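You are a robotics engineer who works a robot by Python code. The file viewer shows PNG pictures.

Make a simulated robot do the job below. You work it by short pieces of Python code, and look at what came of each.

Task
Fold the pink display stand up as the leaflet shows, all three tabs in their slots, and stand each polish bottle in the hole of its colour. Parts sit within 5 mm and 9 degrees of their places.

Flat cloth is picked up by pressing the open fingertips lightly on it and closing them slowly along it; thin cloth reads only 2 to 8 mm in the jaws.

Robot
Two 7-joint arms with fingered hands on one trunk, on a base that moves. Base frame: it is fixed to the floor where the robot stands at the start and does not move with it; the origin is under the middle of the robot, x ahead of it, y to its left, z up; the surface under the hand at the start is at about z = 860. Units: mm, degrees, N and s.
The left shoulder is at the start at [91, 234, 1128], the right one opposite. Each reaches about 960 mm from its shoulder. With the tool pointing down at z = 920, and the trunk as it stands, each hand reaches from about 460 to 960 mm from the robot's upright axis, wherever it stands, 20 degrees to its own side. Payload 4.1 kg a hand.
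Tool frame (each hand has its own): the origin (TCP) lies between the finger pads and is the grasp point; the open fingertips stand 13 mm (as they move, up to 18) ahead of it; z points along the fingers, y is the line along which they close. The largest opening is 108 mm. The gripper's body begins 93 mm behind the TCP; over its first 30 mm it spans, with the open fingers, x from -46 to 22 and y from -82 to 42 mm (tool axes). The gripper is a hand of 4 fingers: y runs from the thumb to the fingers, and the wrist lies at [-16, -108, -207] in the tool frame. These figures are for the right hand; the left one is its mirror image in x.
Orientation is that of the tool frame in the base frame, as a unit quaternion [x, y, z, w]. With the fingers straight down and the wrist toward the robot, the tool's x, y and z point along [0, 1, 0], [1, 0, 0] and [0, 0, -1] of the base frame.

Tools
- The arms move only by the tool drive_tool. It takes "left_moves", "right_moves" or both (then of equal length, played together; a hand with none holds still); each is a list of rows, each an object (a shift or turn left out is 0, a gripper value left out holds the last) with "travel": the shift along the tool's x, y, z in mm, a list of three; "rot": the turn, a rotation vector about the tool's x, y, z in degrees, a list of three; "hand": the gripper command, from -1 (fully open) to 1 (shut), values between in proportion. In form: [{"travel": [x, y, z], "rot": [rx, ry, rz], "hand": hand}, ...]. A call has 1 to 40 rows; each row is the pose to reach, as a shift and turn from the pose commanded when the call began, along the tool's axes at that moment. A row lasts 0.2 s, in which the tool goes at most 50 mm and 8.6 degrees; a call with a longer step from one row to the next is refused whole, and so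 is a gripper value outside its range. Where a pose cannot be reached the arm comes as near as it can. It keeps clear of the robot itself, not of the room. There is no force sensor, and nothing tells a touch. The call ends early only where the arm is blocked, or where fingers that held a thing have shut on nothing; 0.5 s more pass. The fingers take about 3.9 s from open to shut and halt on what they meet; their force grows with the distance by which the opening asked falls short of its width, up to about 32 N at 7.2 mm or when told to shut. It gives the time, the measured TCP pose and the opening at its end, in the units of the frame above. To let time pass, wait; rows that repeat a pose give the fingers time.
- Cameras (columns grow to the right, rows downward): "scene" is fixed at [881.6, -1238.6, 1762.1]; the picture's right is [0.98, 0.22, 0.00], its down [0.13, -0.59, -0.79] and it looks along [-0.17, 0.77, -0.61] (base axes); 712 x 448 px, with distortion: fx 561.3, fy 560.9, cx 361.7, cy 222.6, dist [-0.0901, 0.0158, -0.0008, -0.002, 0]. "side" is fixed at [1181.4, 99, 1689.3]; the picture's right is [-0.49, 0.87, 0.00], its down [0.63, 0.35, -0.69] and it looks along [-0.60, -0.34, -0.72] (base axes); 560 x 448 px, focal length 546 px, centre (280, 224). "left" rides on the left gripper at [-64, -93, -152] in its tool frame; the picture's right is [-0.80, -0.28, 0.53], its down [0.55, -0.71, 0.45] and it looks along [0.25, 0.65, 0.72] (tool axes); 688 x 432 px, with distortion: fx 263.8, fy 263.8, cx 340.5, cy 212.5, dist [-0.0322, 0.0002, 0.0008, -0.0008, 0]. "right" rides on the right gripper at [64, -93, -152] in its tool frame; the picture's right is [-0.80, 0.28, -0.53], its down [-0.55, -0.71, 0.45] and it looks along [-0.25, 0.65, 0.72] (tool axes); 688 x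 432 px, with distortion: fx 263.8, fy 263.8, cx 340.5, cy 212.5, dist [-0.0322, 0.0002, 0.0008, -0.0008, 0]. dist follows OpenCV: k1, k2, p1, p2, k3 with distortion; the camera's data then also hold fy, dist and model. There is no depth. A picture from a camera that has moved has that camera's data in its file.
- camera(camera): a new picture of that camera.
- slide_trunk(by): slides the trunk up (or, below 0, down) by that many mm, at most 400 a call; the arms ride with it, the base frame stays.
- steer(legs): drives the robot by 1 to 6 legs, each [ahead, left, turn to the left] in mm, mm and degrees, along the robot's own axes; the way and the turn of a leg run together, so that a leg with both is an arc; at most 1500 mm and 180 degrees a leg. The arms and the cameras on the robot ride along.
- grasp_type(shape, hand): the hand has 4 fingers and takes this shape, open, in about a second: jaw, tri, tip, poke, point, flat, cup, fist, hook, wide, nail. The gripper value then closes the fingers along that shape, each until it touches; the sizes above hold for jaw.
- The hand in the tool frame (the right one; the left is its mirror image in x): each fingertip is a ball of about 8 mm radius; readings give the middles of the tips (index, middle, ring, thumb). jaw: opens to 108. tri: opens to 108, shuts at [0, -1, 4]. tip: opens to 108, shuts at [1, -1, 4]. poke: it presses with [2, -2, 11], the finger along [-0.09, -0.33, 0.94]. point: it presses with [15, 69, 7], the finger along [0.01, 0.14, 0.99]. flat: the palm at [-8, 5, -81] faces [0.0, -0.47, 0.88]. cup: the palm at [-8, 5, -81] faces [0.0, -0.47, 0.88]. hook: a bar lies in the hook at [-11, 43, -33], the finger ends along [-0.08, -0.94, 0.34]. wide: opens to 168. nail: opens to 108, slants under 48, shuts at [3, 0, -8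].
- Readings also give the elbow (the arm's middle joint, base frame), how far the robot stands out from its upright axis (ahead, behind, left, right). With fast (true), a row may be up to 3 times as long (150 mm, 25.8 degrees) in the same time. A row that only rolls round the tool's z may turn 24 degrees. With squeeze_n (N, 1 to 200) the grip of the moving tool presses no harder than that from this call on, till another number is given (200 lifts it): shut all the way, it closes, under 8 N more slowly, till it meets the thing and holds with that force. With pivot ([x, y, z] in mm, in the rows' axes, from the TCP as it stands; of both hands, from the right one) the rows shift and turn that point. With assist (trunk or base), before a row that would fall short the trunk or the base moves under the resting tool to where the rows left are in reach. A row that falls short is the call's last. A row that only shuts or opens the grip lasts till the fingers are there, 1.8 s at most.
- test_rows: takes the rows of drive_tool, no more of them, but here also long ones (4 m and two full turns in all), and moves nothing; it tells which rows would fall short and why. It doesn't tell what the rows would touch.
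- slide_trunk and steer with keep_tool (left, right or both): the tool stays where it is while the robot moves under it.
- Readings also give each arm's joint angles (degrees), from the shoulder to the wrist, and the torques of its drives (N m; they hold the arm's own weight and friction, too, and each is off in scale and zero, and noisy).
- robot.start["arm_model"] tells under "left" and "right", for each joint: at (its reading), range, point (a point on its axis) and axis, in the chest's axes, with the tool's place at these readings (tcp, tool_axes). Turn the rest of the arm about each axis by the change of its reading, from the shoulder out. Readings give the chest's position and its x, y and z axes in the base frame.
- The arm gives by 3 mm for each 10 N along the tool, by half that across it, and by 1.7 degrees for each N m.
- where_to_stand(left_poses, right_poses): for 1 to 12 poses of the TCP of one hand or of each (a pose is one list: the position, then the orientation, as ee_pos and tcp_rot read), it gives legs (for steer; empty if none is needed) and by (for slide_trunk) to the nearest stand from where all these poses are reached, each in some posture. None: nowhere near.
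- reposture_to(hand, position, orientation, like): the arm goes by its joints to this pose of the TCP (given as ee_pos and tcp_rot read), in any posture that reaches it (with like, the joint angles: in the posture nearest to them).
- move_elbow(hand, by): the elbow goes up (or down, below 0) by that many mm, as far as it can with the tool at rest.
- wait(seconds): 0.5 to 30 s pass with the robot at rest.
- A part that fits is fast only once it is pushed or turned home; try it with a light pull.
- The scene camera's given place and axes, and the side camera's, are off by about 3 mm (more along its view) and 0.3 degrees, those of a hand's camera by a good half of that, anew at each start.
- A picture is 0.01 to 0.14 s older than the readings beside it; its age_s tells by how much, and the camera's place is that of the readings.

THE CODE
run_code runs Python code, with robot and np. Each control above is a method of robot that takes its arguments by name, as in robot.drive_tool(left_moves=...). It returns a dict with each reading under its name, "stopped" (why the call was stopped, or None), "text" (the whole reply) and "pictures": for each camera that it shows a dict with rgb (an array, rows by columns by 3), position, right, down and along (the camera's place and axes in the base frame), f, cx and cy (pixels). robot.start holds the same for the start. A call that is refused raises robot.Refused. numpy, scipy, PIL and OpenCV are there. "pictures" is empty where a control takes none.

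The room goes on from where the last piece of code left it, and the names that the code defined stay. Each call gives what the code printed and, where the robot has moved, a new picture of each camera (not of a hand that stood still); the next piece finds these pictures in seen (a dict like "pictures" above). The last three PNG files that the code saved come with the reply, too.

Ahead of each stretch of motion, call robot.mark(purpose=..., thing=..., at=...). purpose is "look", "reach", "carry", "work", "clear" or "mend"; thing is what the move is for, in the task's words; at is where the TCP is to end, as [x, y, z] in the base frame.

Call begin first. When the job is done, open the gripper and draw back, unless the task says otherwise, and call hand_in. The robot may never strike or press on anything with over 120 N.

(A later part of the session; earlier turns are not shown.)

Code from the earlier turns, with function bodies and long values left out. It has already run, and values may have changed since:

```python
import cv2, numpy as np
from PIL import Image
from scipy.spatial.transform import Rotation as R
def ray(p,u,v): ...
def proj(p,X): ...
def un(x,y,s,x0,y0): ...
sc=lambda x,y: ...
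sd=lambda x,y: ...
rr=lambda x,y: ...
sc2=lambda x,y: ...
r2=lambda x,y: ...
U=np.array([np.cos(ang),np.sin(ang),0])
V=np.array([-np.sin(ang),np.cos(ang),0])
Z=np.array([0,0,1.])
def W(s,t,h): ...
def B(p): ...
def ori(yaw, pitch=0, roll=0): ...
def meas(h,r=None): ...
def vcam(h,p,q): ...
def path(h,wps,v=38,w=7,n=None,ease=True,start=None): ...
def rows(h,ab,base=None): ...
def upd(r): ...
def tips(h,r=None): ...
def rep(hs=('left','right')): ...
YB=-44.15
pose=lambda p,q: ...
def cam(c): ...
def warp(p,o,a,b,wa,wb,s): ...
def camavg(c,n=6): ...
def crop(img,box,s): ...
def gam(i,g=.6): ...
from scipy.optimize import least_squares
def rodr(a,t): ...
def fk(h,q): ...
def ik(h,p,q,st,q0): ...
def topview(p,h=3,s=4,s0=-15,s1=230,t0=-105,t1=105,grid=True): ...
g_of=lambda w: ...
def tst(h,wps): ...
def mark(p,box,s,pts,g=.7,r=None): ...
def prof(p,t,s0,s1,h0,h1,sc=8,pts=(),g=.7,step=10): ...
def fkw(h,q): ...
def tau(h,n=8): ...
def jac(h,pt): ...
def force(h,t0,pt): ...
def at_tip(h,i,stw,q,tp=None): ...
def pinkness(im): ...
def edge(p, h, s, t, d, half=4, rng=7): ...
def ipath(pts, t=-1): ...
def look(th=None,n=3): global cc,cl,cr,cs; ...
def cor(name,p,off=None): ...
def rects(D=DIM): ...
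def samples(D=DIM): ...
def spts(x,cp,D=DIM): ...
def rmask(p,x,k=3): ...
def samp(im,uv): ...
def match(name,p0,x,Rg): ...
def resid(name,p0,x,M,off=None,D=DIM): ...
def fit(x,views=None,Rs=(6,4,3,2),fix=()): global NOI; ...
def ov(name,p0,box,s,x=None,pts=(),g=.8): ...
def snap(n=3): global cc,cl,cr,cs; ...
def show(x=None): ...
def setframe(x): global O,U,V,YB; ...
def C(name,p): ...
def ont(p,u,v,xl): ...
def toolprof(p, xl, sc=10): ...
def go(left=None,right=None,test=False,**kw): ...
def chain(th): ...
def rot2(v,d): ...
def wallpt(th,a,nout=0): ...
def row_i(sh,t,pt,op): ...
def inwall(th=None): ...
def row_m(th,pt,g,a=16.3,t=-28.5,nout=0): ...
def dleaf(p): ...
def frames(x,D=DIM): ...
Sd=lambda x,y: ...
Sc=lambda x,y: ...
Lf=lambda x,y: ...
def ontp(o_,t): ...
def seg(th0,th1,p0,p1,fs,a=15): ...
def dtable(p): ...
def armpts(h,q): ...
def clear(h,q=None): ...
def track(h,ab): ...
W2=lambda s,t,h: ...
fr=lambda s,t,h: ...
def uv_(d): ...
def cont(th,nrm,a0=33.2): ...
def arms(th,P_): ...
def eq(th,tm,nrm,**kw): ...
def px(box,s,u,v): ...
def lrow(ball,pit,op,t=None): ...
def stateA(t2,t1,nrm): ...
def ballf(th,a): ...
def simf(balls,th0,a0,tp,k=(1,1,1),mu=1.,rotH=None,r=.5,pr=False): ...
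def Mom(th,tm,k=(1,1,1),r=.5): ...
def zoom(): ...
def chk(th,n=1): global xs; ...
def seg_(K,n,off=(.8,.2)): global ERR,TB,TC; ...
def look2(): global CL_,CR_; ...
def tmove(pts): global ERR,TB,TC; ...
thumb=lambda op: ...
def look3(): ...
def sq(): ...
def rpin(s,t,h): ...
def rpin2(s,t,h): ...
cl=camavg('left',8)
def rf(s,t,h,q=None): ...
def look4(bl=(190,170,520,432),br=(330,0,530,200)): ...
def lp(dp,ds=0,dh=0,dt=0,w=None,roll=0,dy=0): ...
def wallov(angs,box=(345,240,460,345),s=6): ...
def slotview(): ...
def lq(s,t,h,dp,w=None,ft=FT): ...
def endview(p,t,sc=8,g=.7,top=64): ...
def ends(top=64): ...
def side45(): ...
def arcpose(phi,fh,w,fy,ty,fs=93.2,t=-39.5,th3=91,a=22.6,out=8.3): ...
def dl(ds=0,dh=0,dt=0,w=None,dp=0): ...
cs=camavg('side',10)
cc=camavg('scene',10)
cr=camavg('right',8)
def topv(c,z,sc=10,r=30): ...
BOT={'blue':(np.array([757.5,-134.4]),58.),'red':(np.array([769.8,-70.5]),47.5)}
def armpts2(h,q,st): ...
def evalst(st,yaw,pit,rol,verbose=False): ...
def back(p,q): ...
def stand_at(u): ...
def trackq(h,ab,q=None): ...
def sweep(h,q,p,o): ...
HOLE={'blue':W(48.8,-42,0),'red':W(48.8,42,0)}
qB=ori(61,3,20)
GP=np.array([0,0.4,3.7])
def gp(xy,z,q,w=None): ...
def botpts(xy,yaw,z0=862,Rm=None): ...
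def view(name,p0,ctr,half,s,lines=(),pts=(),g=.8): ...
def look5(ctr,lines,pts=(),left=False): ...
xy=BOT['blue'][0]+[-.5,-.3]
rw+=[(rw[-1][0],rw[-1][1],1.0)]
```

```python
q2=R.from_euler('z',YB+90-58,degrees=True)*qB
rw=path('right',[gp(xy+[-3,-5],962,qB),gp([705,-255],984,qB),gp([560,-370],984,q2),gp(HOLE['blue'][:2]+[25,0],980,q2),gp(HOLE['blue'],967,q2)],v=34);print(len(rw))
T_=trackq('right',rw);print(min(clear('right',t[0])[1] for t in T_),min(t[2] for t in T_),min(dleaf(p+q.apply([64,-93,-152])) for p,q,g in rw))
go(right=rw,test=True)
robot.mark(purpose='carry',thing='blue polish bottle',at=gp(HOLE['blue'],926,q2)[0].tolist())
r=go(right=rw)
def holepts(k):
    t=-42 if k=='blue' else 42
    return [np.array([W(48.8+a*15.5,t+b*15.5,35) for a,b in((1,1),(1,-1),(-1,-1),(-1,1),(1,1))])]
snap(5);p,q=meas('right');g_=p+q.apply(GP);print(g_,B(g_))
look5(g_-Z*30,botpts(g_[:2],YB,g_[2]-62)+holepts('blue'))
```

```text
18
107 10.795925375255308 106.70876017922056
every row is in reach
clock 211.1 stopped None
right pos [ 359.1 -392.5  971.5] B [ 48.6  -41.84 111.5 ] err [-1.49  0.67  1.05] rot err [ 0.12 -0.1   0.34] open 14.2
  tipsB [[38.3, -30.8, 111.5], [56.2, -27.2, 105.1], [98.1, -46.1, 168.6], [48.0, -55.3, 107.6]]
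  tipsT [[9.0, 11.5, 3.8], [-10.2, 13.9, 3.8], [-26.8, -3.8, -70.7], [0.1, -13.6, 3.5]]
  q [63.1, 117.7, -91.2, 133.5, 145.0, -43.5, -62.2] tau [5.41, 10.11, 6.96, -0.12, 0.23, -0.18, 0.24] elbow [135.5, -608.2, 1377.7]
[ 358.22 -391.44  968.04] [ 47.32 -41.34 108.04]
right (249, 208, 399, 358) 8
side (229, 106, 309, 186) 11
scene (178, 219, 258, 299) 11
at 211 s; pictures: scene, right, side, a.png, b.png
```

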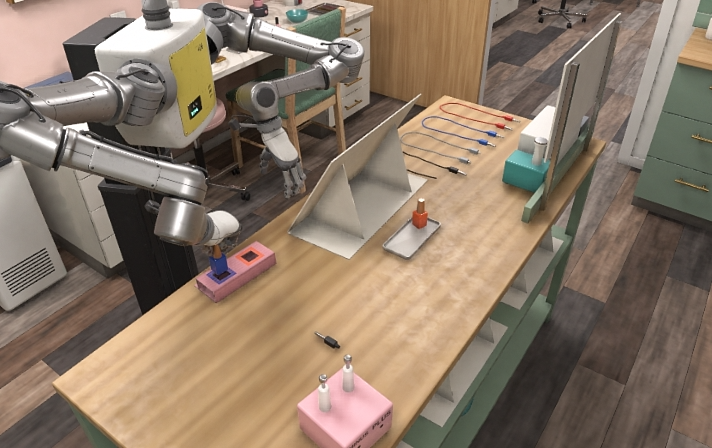

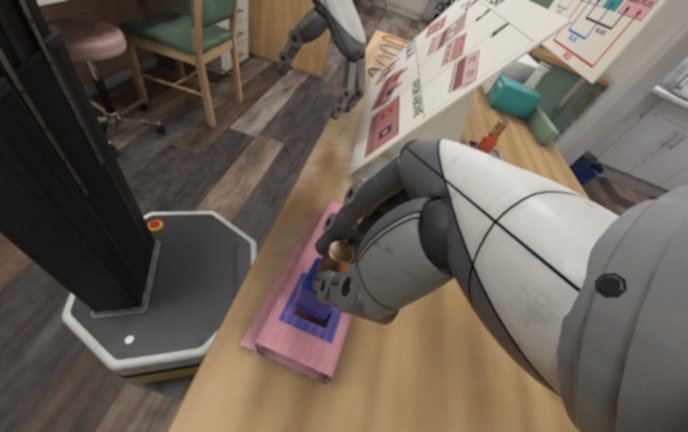

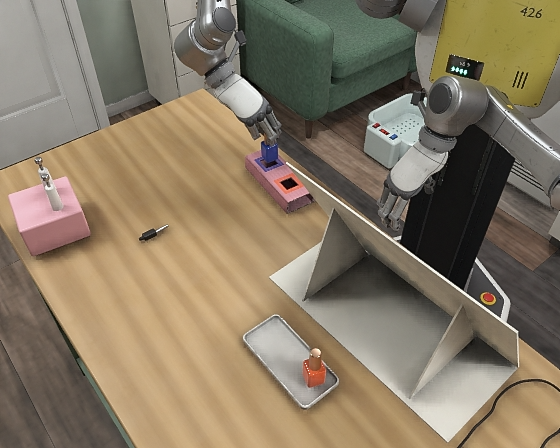

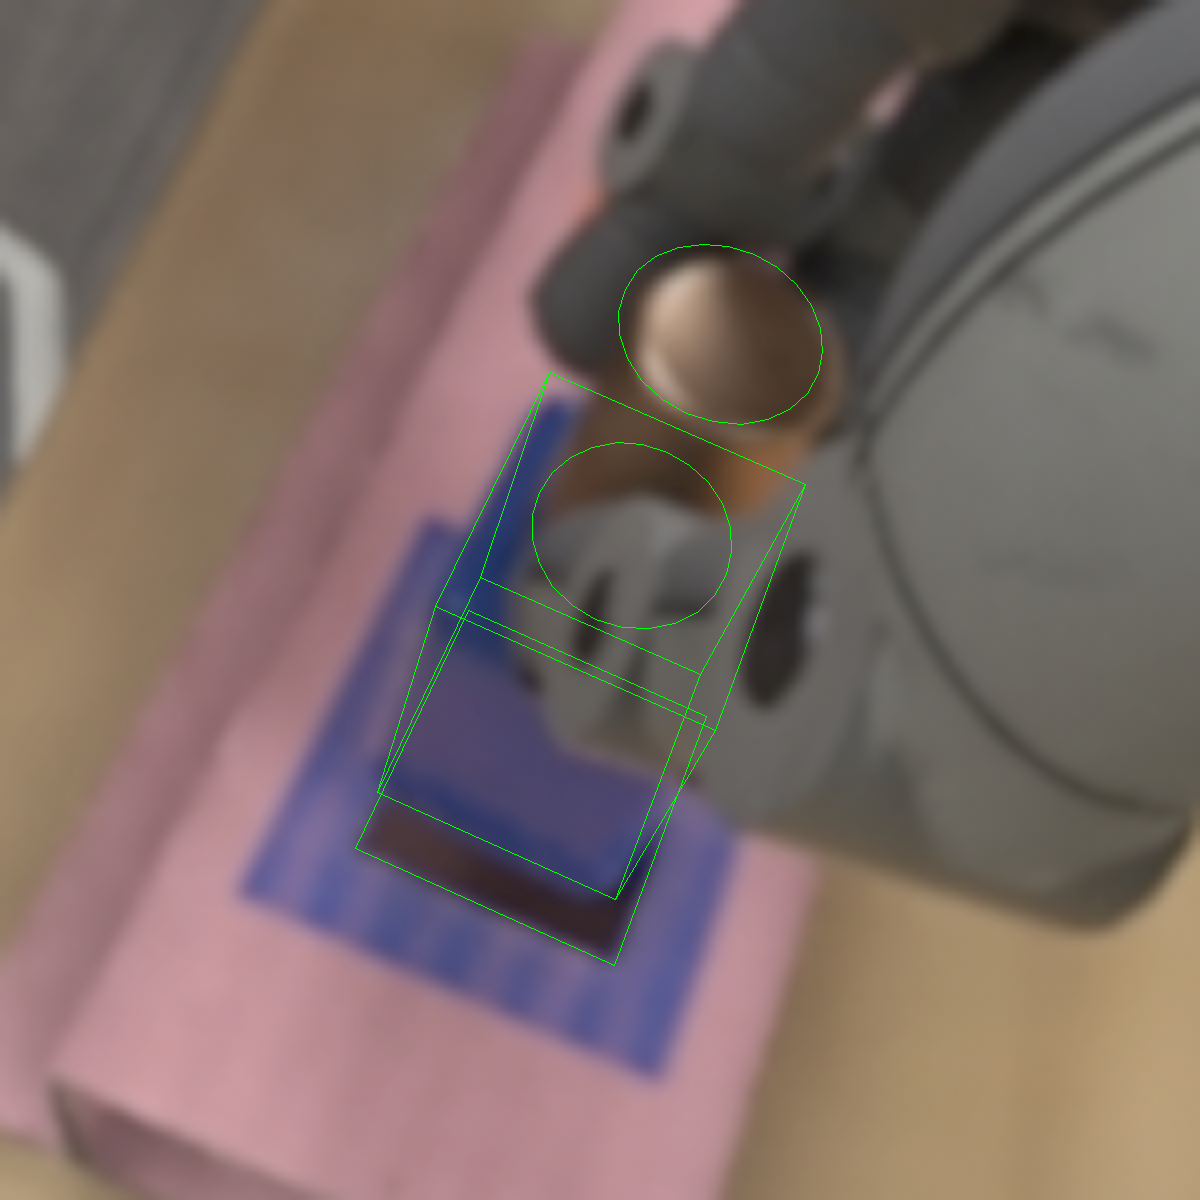

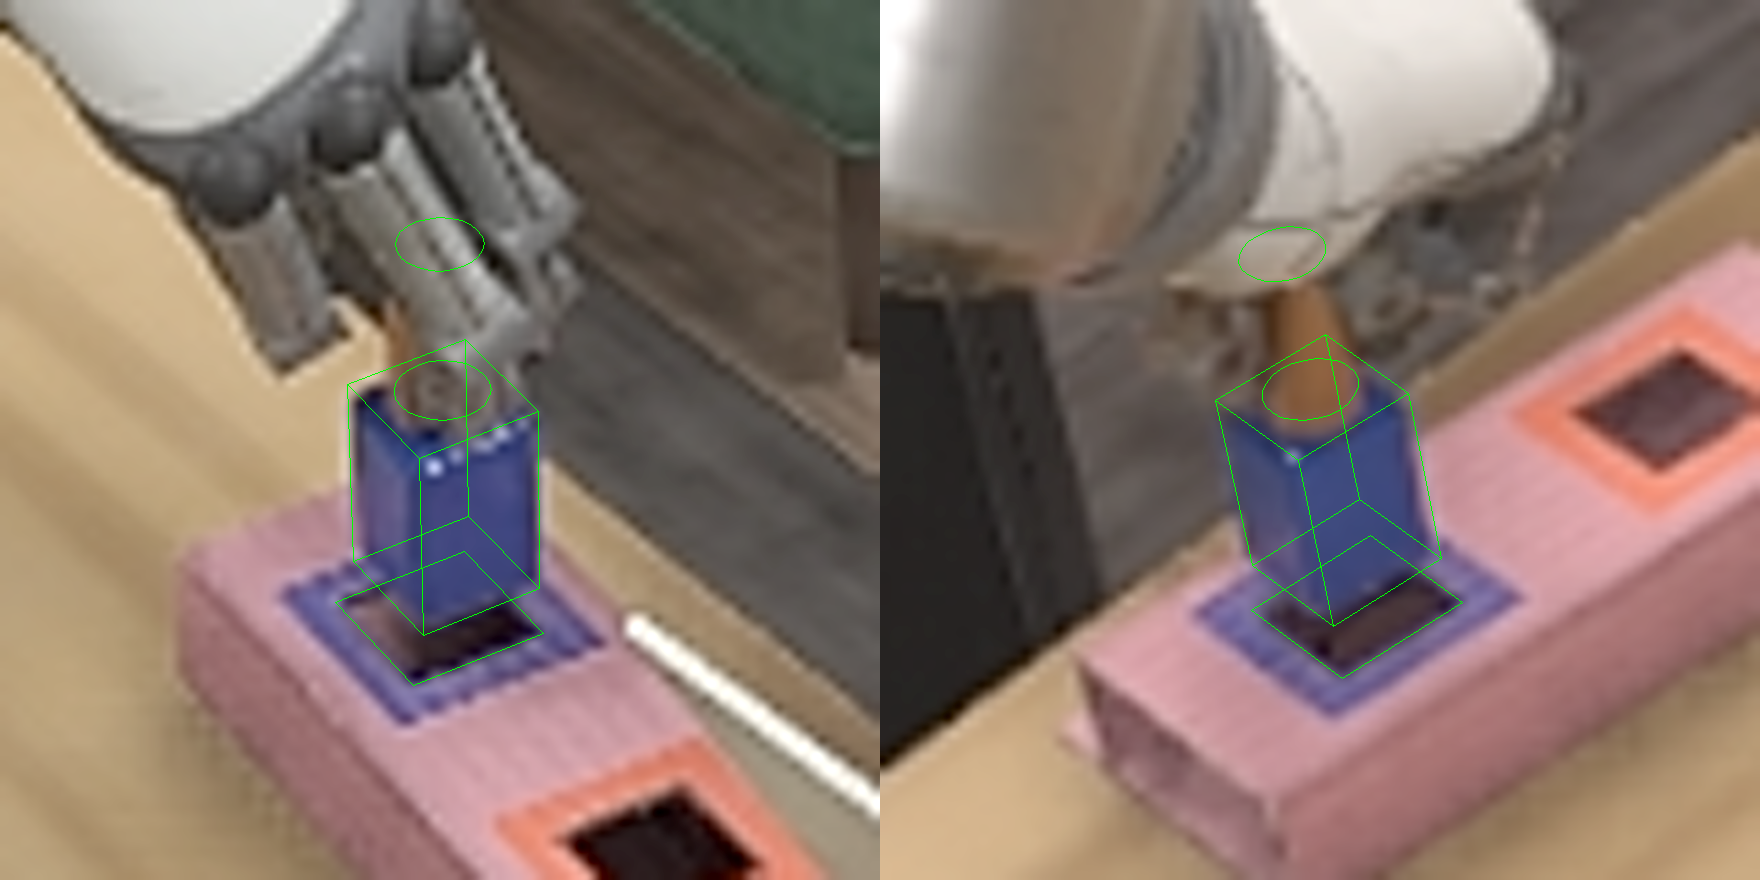

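```python
rw=path('right',[gp(HOLE['blue'],950,q2)],n=4)
r=go(right=rw)
snap(4);p,q=meas('right');g_=p+q.apply(GP);print(g_,B(g_))
look5(g_-Z*30,[])
```

```text
clock 212.4 stopped None
right pos [ 361.  -394.   957.8] B [ 50.99 -42.25  97.8 ] err [0.9  0.27 4.35] rot err [ 0.15 -0.11  0.2 ] open 14.9
  tipsB [[40.2, -31.6, 98.6], [59.2, -27.9, 92.8], [100.5, -46.4, 154.9], [51.0, -56.4, 95.3]]
  tipsT [[9.7, 11.2, 3.2], [-10.3, 13.7, 2.3], [-26.8, -3.8, -70.7], [0.0, -14.2, 1.9]]
  q [62.0, 115.8, -92.3, 132.5, 144.7, -41.8, -63.8] tau [3.27, 8.99, 3.4, 1.44, -0.14, -0.19, 0.11] elbow [143.0, -613.9, 1374.6]
[ 360.11 -392.94  954.34] [ 49.71 -41.74  94.34]
right (250, 205, 400, 355) 8
side (228, 112, 308, 192) 11
scene (179, 224, 259, 304) 11
at 212 s; pictures: scene, right, side, a.png, b.png
```

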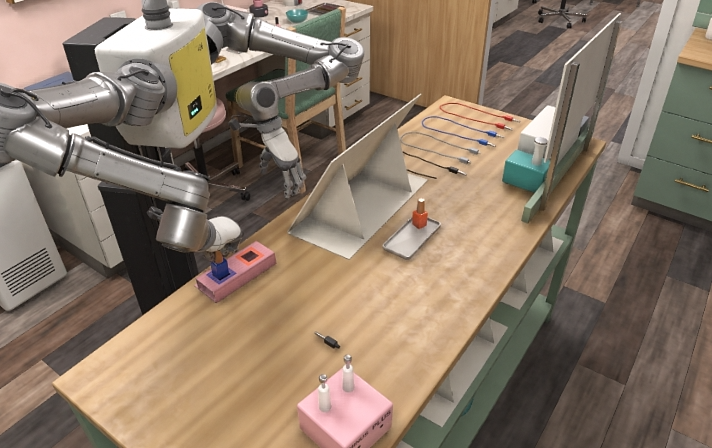

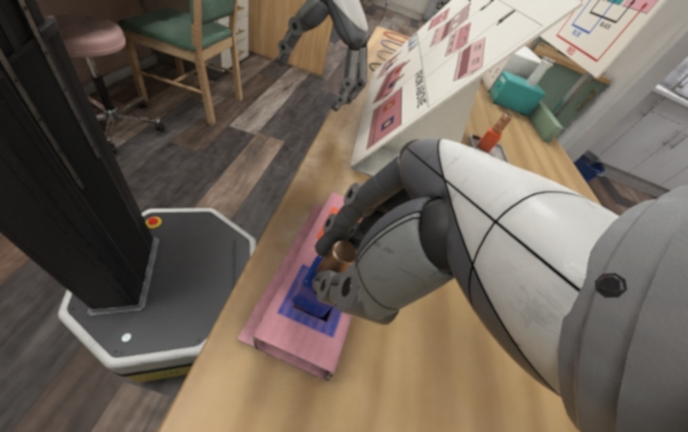

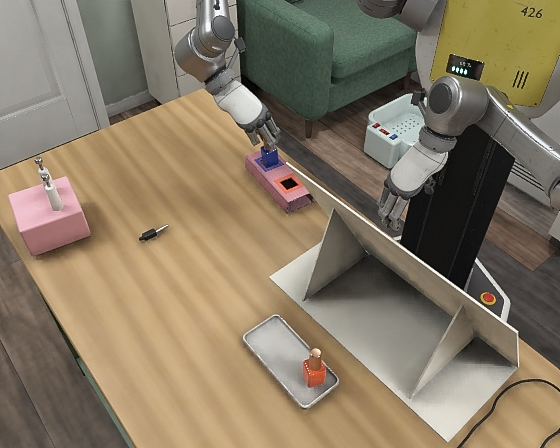

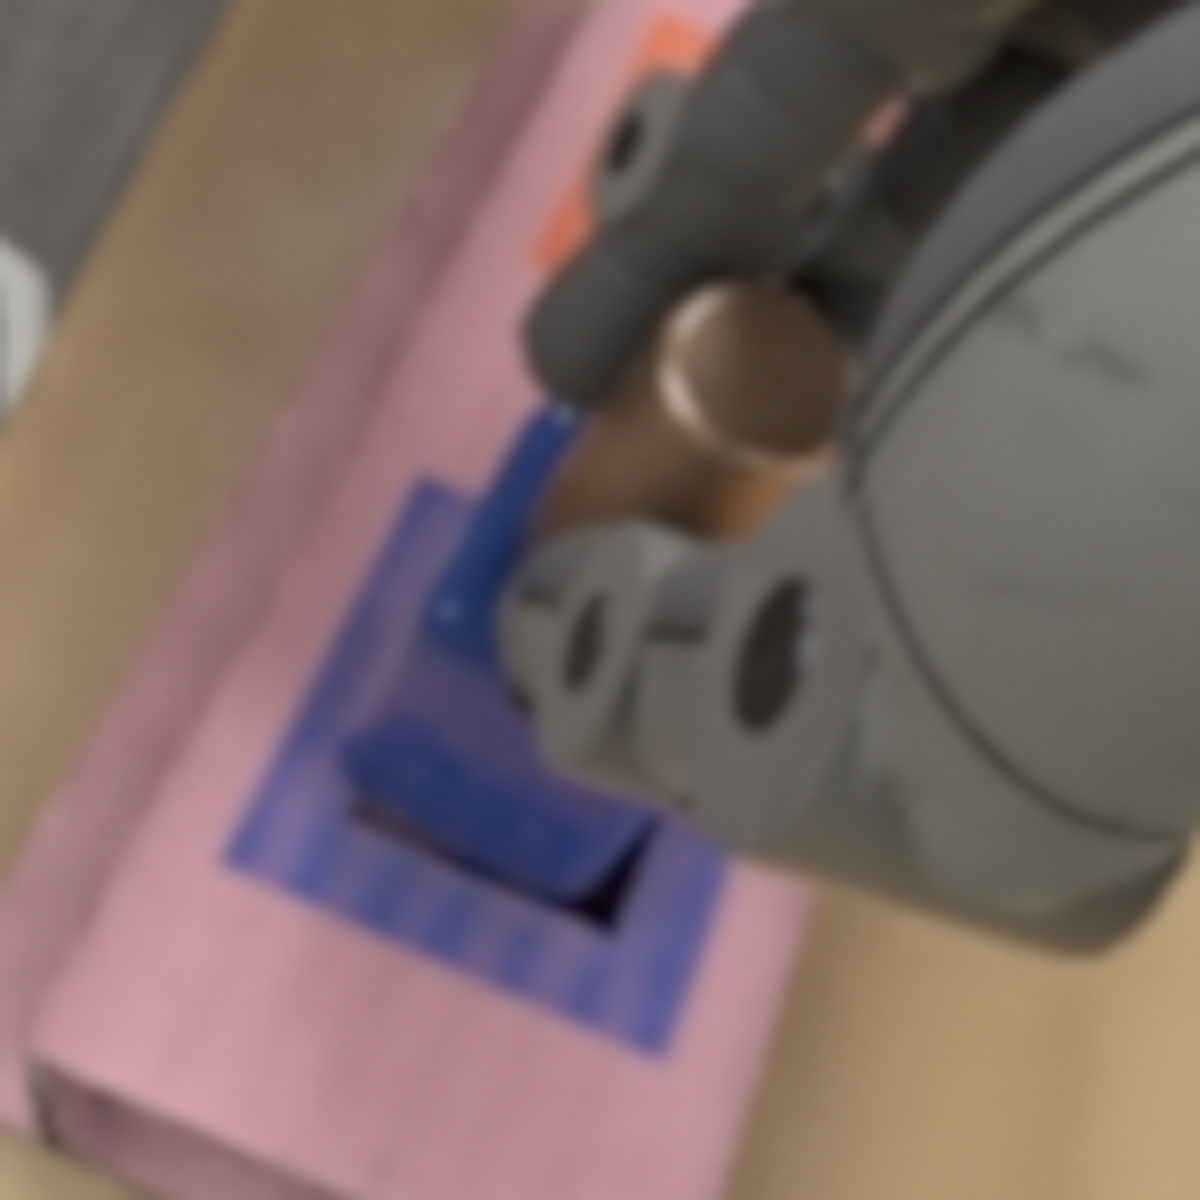

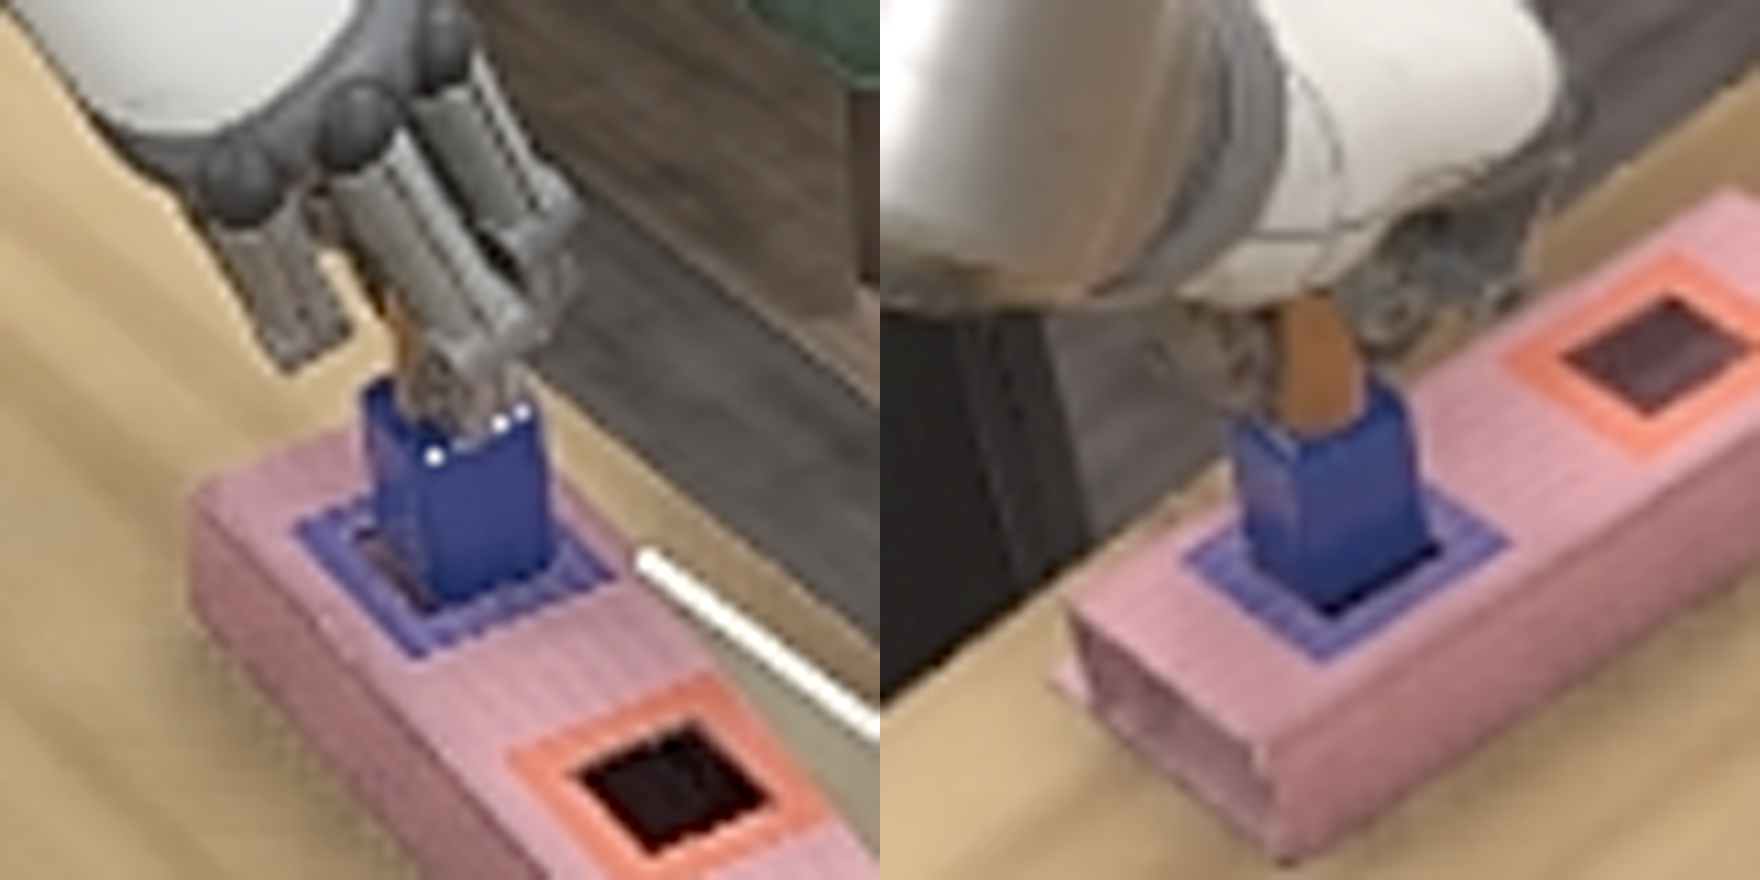

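```python
robot.mark(purpose='mend',thing='blue polish bottle: off the rim, to centre it',at=gp(HOLE['blue']+2*U,961,q2)[0].tolist())
rw=path('right',[gp(HOLE['blue']+2*U,961,q2)],n=3,ease=False)
r=go(right=rw)
snap(6);p,q=meas('right');g_=p+q.apply(GP);print(g_,B(g_))
ctr=g_-Z*36
Image.fromarray(view('right',cr,ctr,60,10,g=.65)).save('a.png')
Image.fromarray(view('side',cs,ctr,24,22,g=.65)).save('b.png')
Image.fromarray(view('scene',cc,ctr,24,22,g=.65)).save('c.png')
```

```text
clock 213.5 stopped None
right pos [ 361.2 -395.   963.6] B [ 51.65 -43.03 103.6 ] err [-0.45 -0.51 -0.85] rot err [ 0.12 -0.1   0.34] open 13.7
  tipsB [[40.9, -32.4, 104.4], [59.9, -28.7, 98.6], [101.2, -47.2, 160.7], [51.1, -56.1, 100.2]]
  tipsT [[9.7, 11.2, 3.2], [-10.3, 13.7, 2.3], [-26.8, -3.8, -70.7], [0.2, -13.2, 3.0]]
  q [62.3, 116.7, -91.5, 132.9, 144.9, -42.8, -62.9] tau [5.83, 11.13, 6.23, -0.51, 0.33, -0.21, 0.19] elbow [141.5, -611.7, 1373.3]
[ 360.32 -393.94  960.14] [ 50.36 -42.52 100.14]
right (264, 226, 384, 346) 10
side (243, 128, 291, 176) 22
scene (195, 240, 243, 288) 22
at 214 s; pictures: scene, right, side, a.png, b.png, c.png
```

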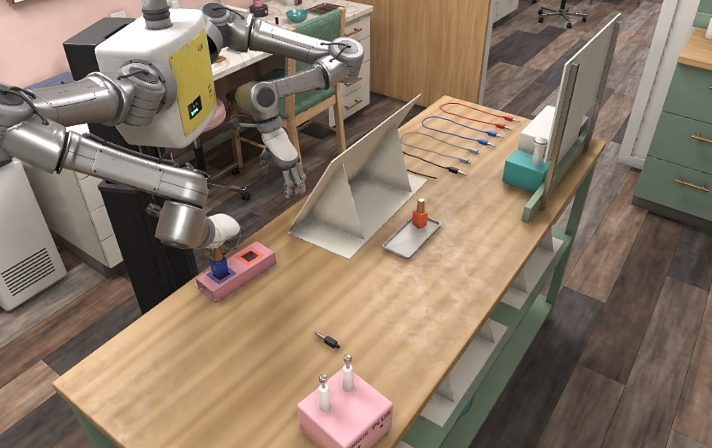

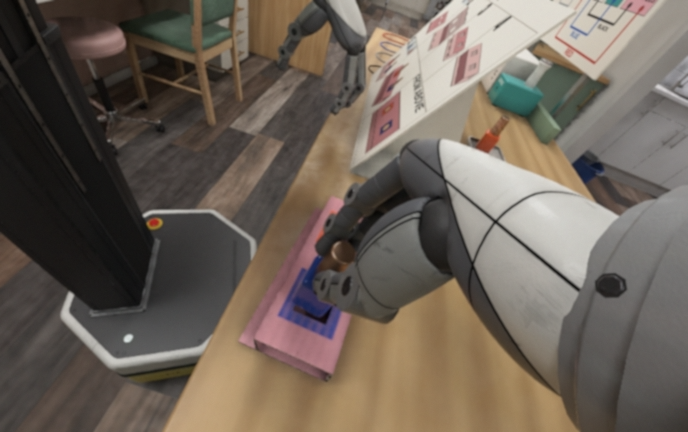

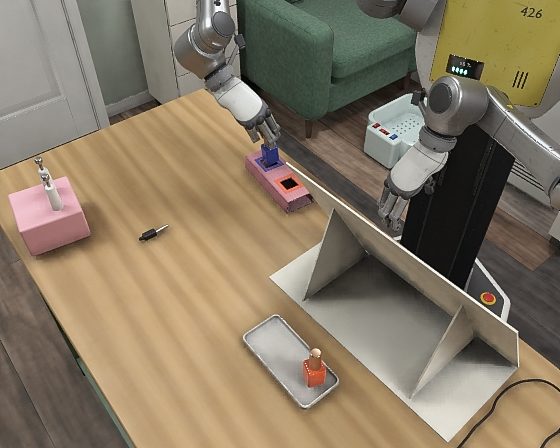

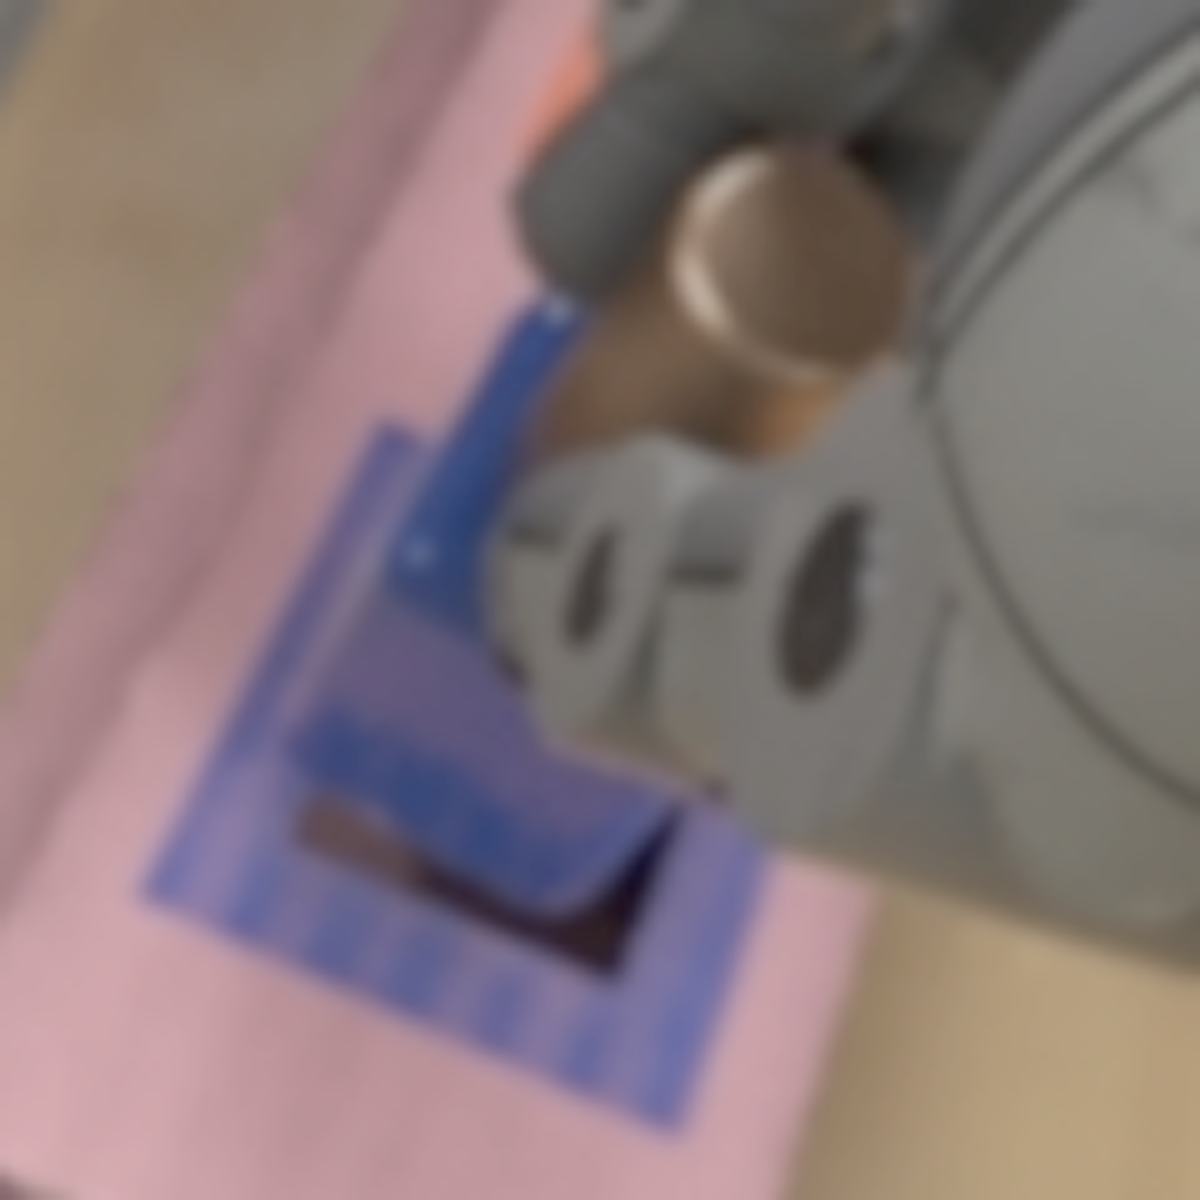

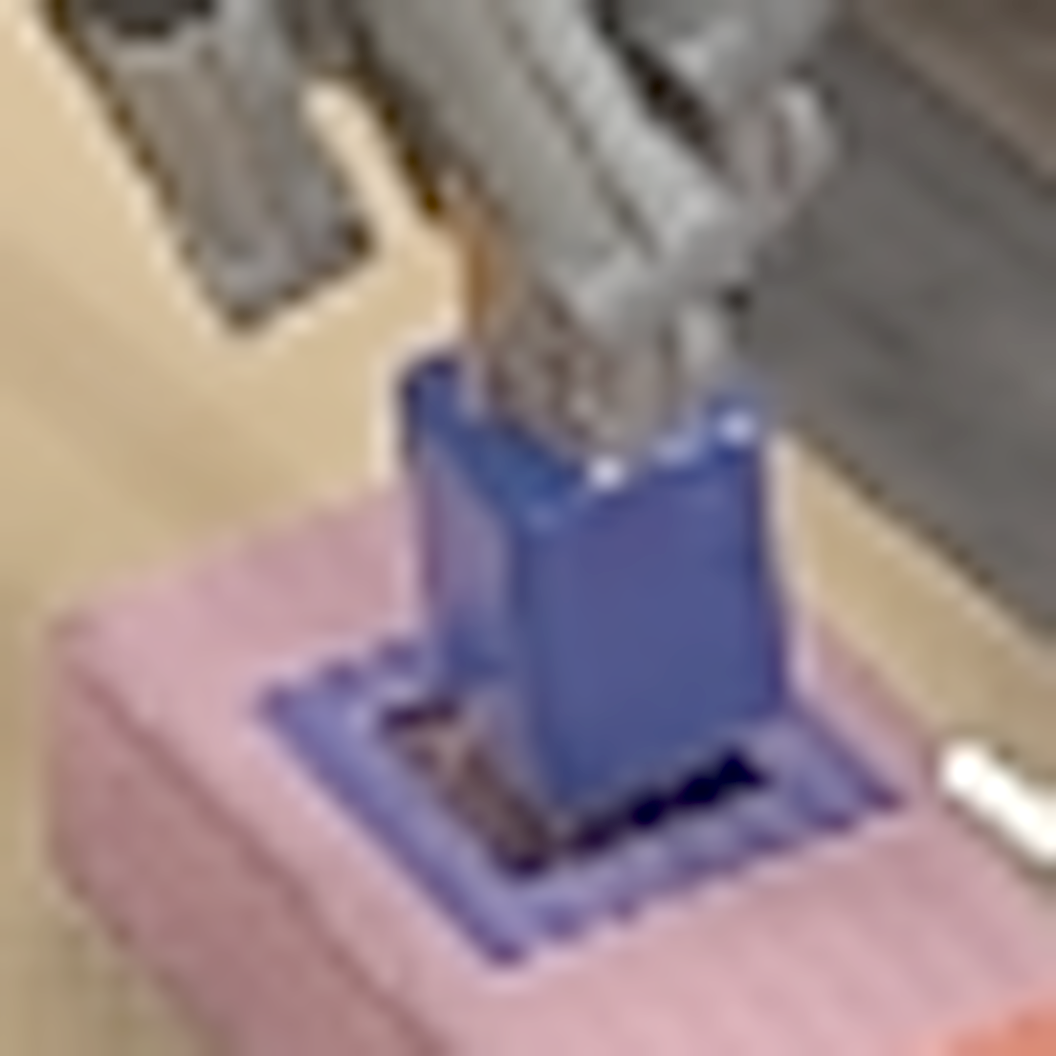

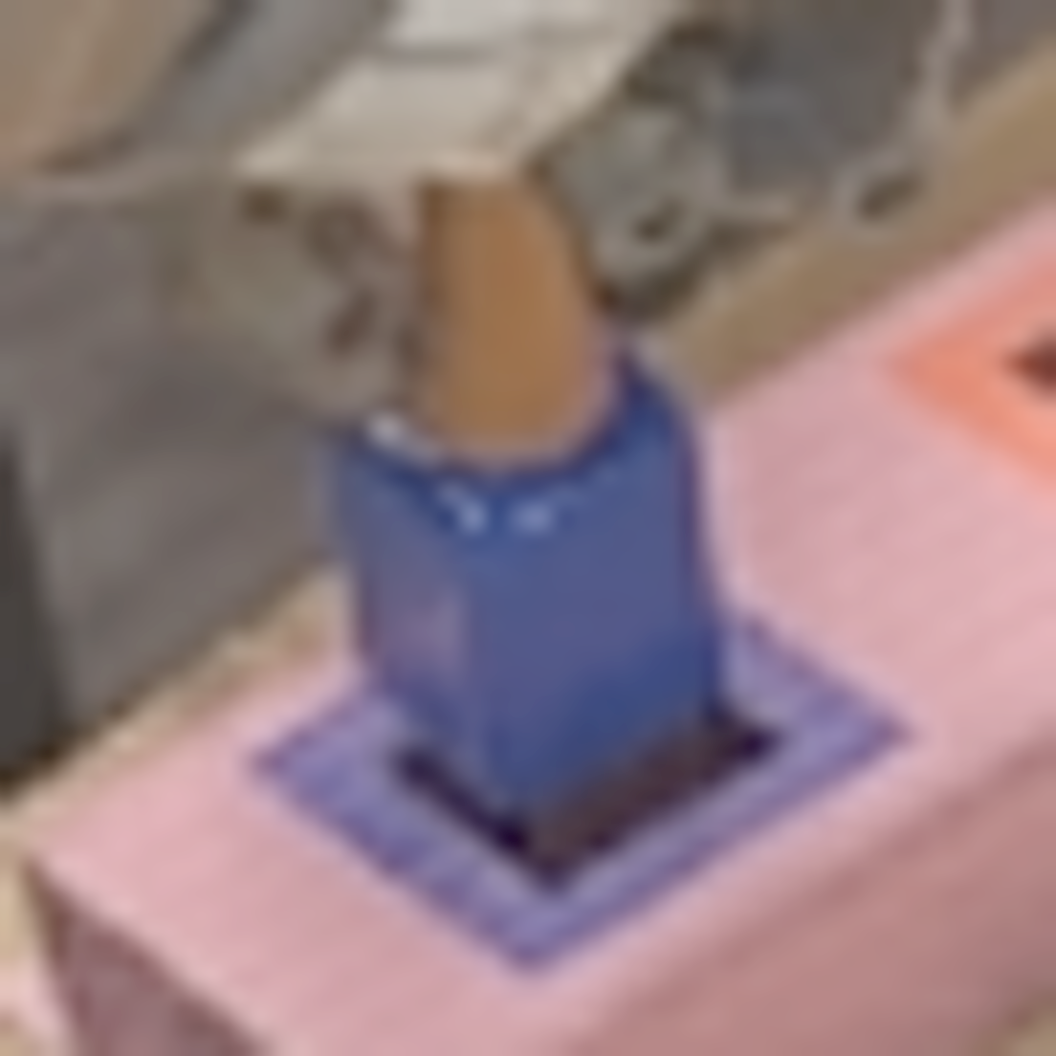

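```python
def sdf(P,hw,H_,rho):
    q=np.abs(P-[0,0,H_/2])-np.array([hw-rho,hw-rho,H_/2-rho]);return np.linalg.norm(np.maximum(q,0),axis=-1)+np.minimum(q.max(-1),0)-rho
def fitbot(obs,t0,z0):
    Mb=np.array([U,V,Z])
    def f(z,show=False):
        # z: bottle s,t,h, rotvec(deg; card axes), hw,H,rho, hole half, frame half, offsets
        Rb=R.from_rotvec(z[3:6],degrees=True);o=[(z[6]-13.8)*.8,(z[7]-44)*.3,(z[8]-2.5)*.8]
        for i,(p,box,s,sil,hole,frame,cap) in enumerate(obs):
            d=z[11+2*i:13+2*i];sc=np.linalg.norm(p['position']-W(49,t0,40))/p['f'];o+=list(d*.05)
            for u in sil:
                a,b=ray(p,*(np.array(px(box,s,*u))+d));a=Rb.inv().apply(B(a)-z[:3]);b=Rb.inv().apply(Mb@b/np.linalg.norm(b));k0=(np.array([0,0,22])-a)@b
                o.append(sdf(a+np.outer(k0+np.linspace(-35,35,281),b),*z[6:9]).min()/sc**.5)
            for L,hf in((hole,z[9]),(frame,z[10])):
                for (a,b),u in L.items(): o+=list((proj(p,W(48.8+a*hf,t0+b*hf,35))[0]-np.array(px(box,s,*u))-d)*sc**.5)
            if cap: o+=list((proj(p,W(*(z[:3]+Rb.apply([0,0,80.5]))))[0]-np.array(px(box,s,*cap))-d)*sc**.5)
        return np.array(o)
    s_=least_squares(f,np.r_[48,t0,z0,0,0,0,13.8,44,2.5,15.3,25,np.zeros(2*len(obs))],diff_step=None,x_scale=1.)
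    z=s_.x;sd=np.sqrt(np.diag(np.linalg.inv(s_.jac.T@s_.jac)))*s_.fun.std()
    print('foot',z[:3],'tilt',z[3:6],'dims',z[6:11],'off',z[11:],'rms',s_.fun.std().round(2),'sd',sd[:6]);return z
NOI={}
obs=[(C('right',cr),(264,226,384,346),10,[(530,305),(470,410),(410,520),(345,645),(290,745),(330,800),(400,840),(480,888),(540,912),(620,870),(670,808)],{(-1,-1):(292,842),(1,-1):(618,985)},{(-1,-1):(138,893),(1,-1):(680,1142),(-1,1):(380,420)},(795,260)),
(C('side',cs),(243,128,291,176),22,[(400,410),(420,540),(440,665),(490,730),(535,790),(600,805),(680,768),(770,730),(790,690),(775,570),(762,450),(430,355)],{(1,-1):(378,715),(1,1):(525,880),(-1,1):(775,778)},{(1,-1):(252,700),(1,1):(505,968),(-1,1):(905,800)},None),
(C('scene',cc),(195,240,243,288),22,[(325,470),(350,580),(370,690),(430,755),(500,812),(570,800),(640,755),(705,712),(725,660),(708,540),(692,420),(660,372)],{(-1,-1):(390,765),(1,-1):(552,895),(1,1):(785,742)},{(-1,-1):(245,765),(1,-1):(535,978),(1,1):(915,735)},None)]
zb=fitbot(obs,-42,40)
```

```text
foot [ 44.53 -42.12  39.58] tilt [-0.67  5.44 -1.42] dims [14.   43.6   2.47 15.   24.66] off [ 0.3  -2.15 -0.47  0.05 -0.1  -0.06] rms 0.25 sd [0.14 0.15 0.25 0.21 0.16 0.5 ]
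at 214 s; pictures: none, as the robot has not moved
```

```python
Rcard=R.from_euler('z',YB,degrees=True)
def inhand(z):
    p,q=meas('right');Rw=Rcard*R.from_rotvec(z[3:6],degrees=True);return q.inv().apply(W(*z[:3])-p),q.inv()*Rw
def foot(s,t,h,w=None):
    q=Rcard*IH[1].inv();return (W(s,t,h)-q.apply(IH[0]),q,None if w is None else g_of(w))
def footnow():
    p,q=meas('right');return B(p+q.apply(IH[0])),(Rcard.inv()*q*IH[1]).as_rotvec(degrees=True)
IH=inhand(zb)
rw=path('right',[foot(48.8,-41.8,39.5),foot(48.8,-41.8,37.3)],n=4)
r=go(right=rw);print(footnow())
snap(6);ctr=W(49,-42,62)
Image.fromarray(view('right',cr,ctr,60,10,g=.65)).save('a.png')
Image.fromarray(view('side',cs,ctr,24,22,g=.65)).save('b.png')
Image.fromarray(view('scene',cc,ctr,24,22,g=.65)).save('c.png')
```

```text
clock 214.8 stopped None
right pos [ 358.3 -394.   962.4] B [ 48.62 -43.54 102.4 ] err [-1.23 -0.18  0.7 ] rot err [-0.19  0.01  0.2 ] open 13.7
  tipsB [[37.6, -33.1, 102.4], [57.0, -28.9, 98.4], [92.6, -47.6, 163.9], [48.6, -56.6, 98.8]]
  tipsT [[9.7, 11.2, 3.2], [-10.3, 13.7, 2.3], [-26.8, -3.8, -70.7], [0.2, -13.2, 3.0]]
  q [61.7, 118.9, -91.6, 136.4, 141.7, -38.3, -65.3] tau [4.94, 10.93, 6.19, 0.05, 0.08, 0.02, 0.3] elbow [126.8, -607.2, 1382.8]
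(array([ 47.54, -41.84,  38.01]), array([ 0.13,  0.03, -0.24]))
right (261, 224, 381, 344) 10
side (244, 128, 292, 176) 22
scene (195, 241, 243, 289) 22
at 215 s; pictures: scene, right, side, a.png, b.png, c.png
```

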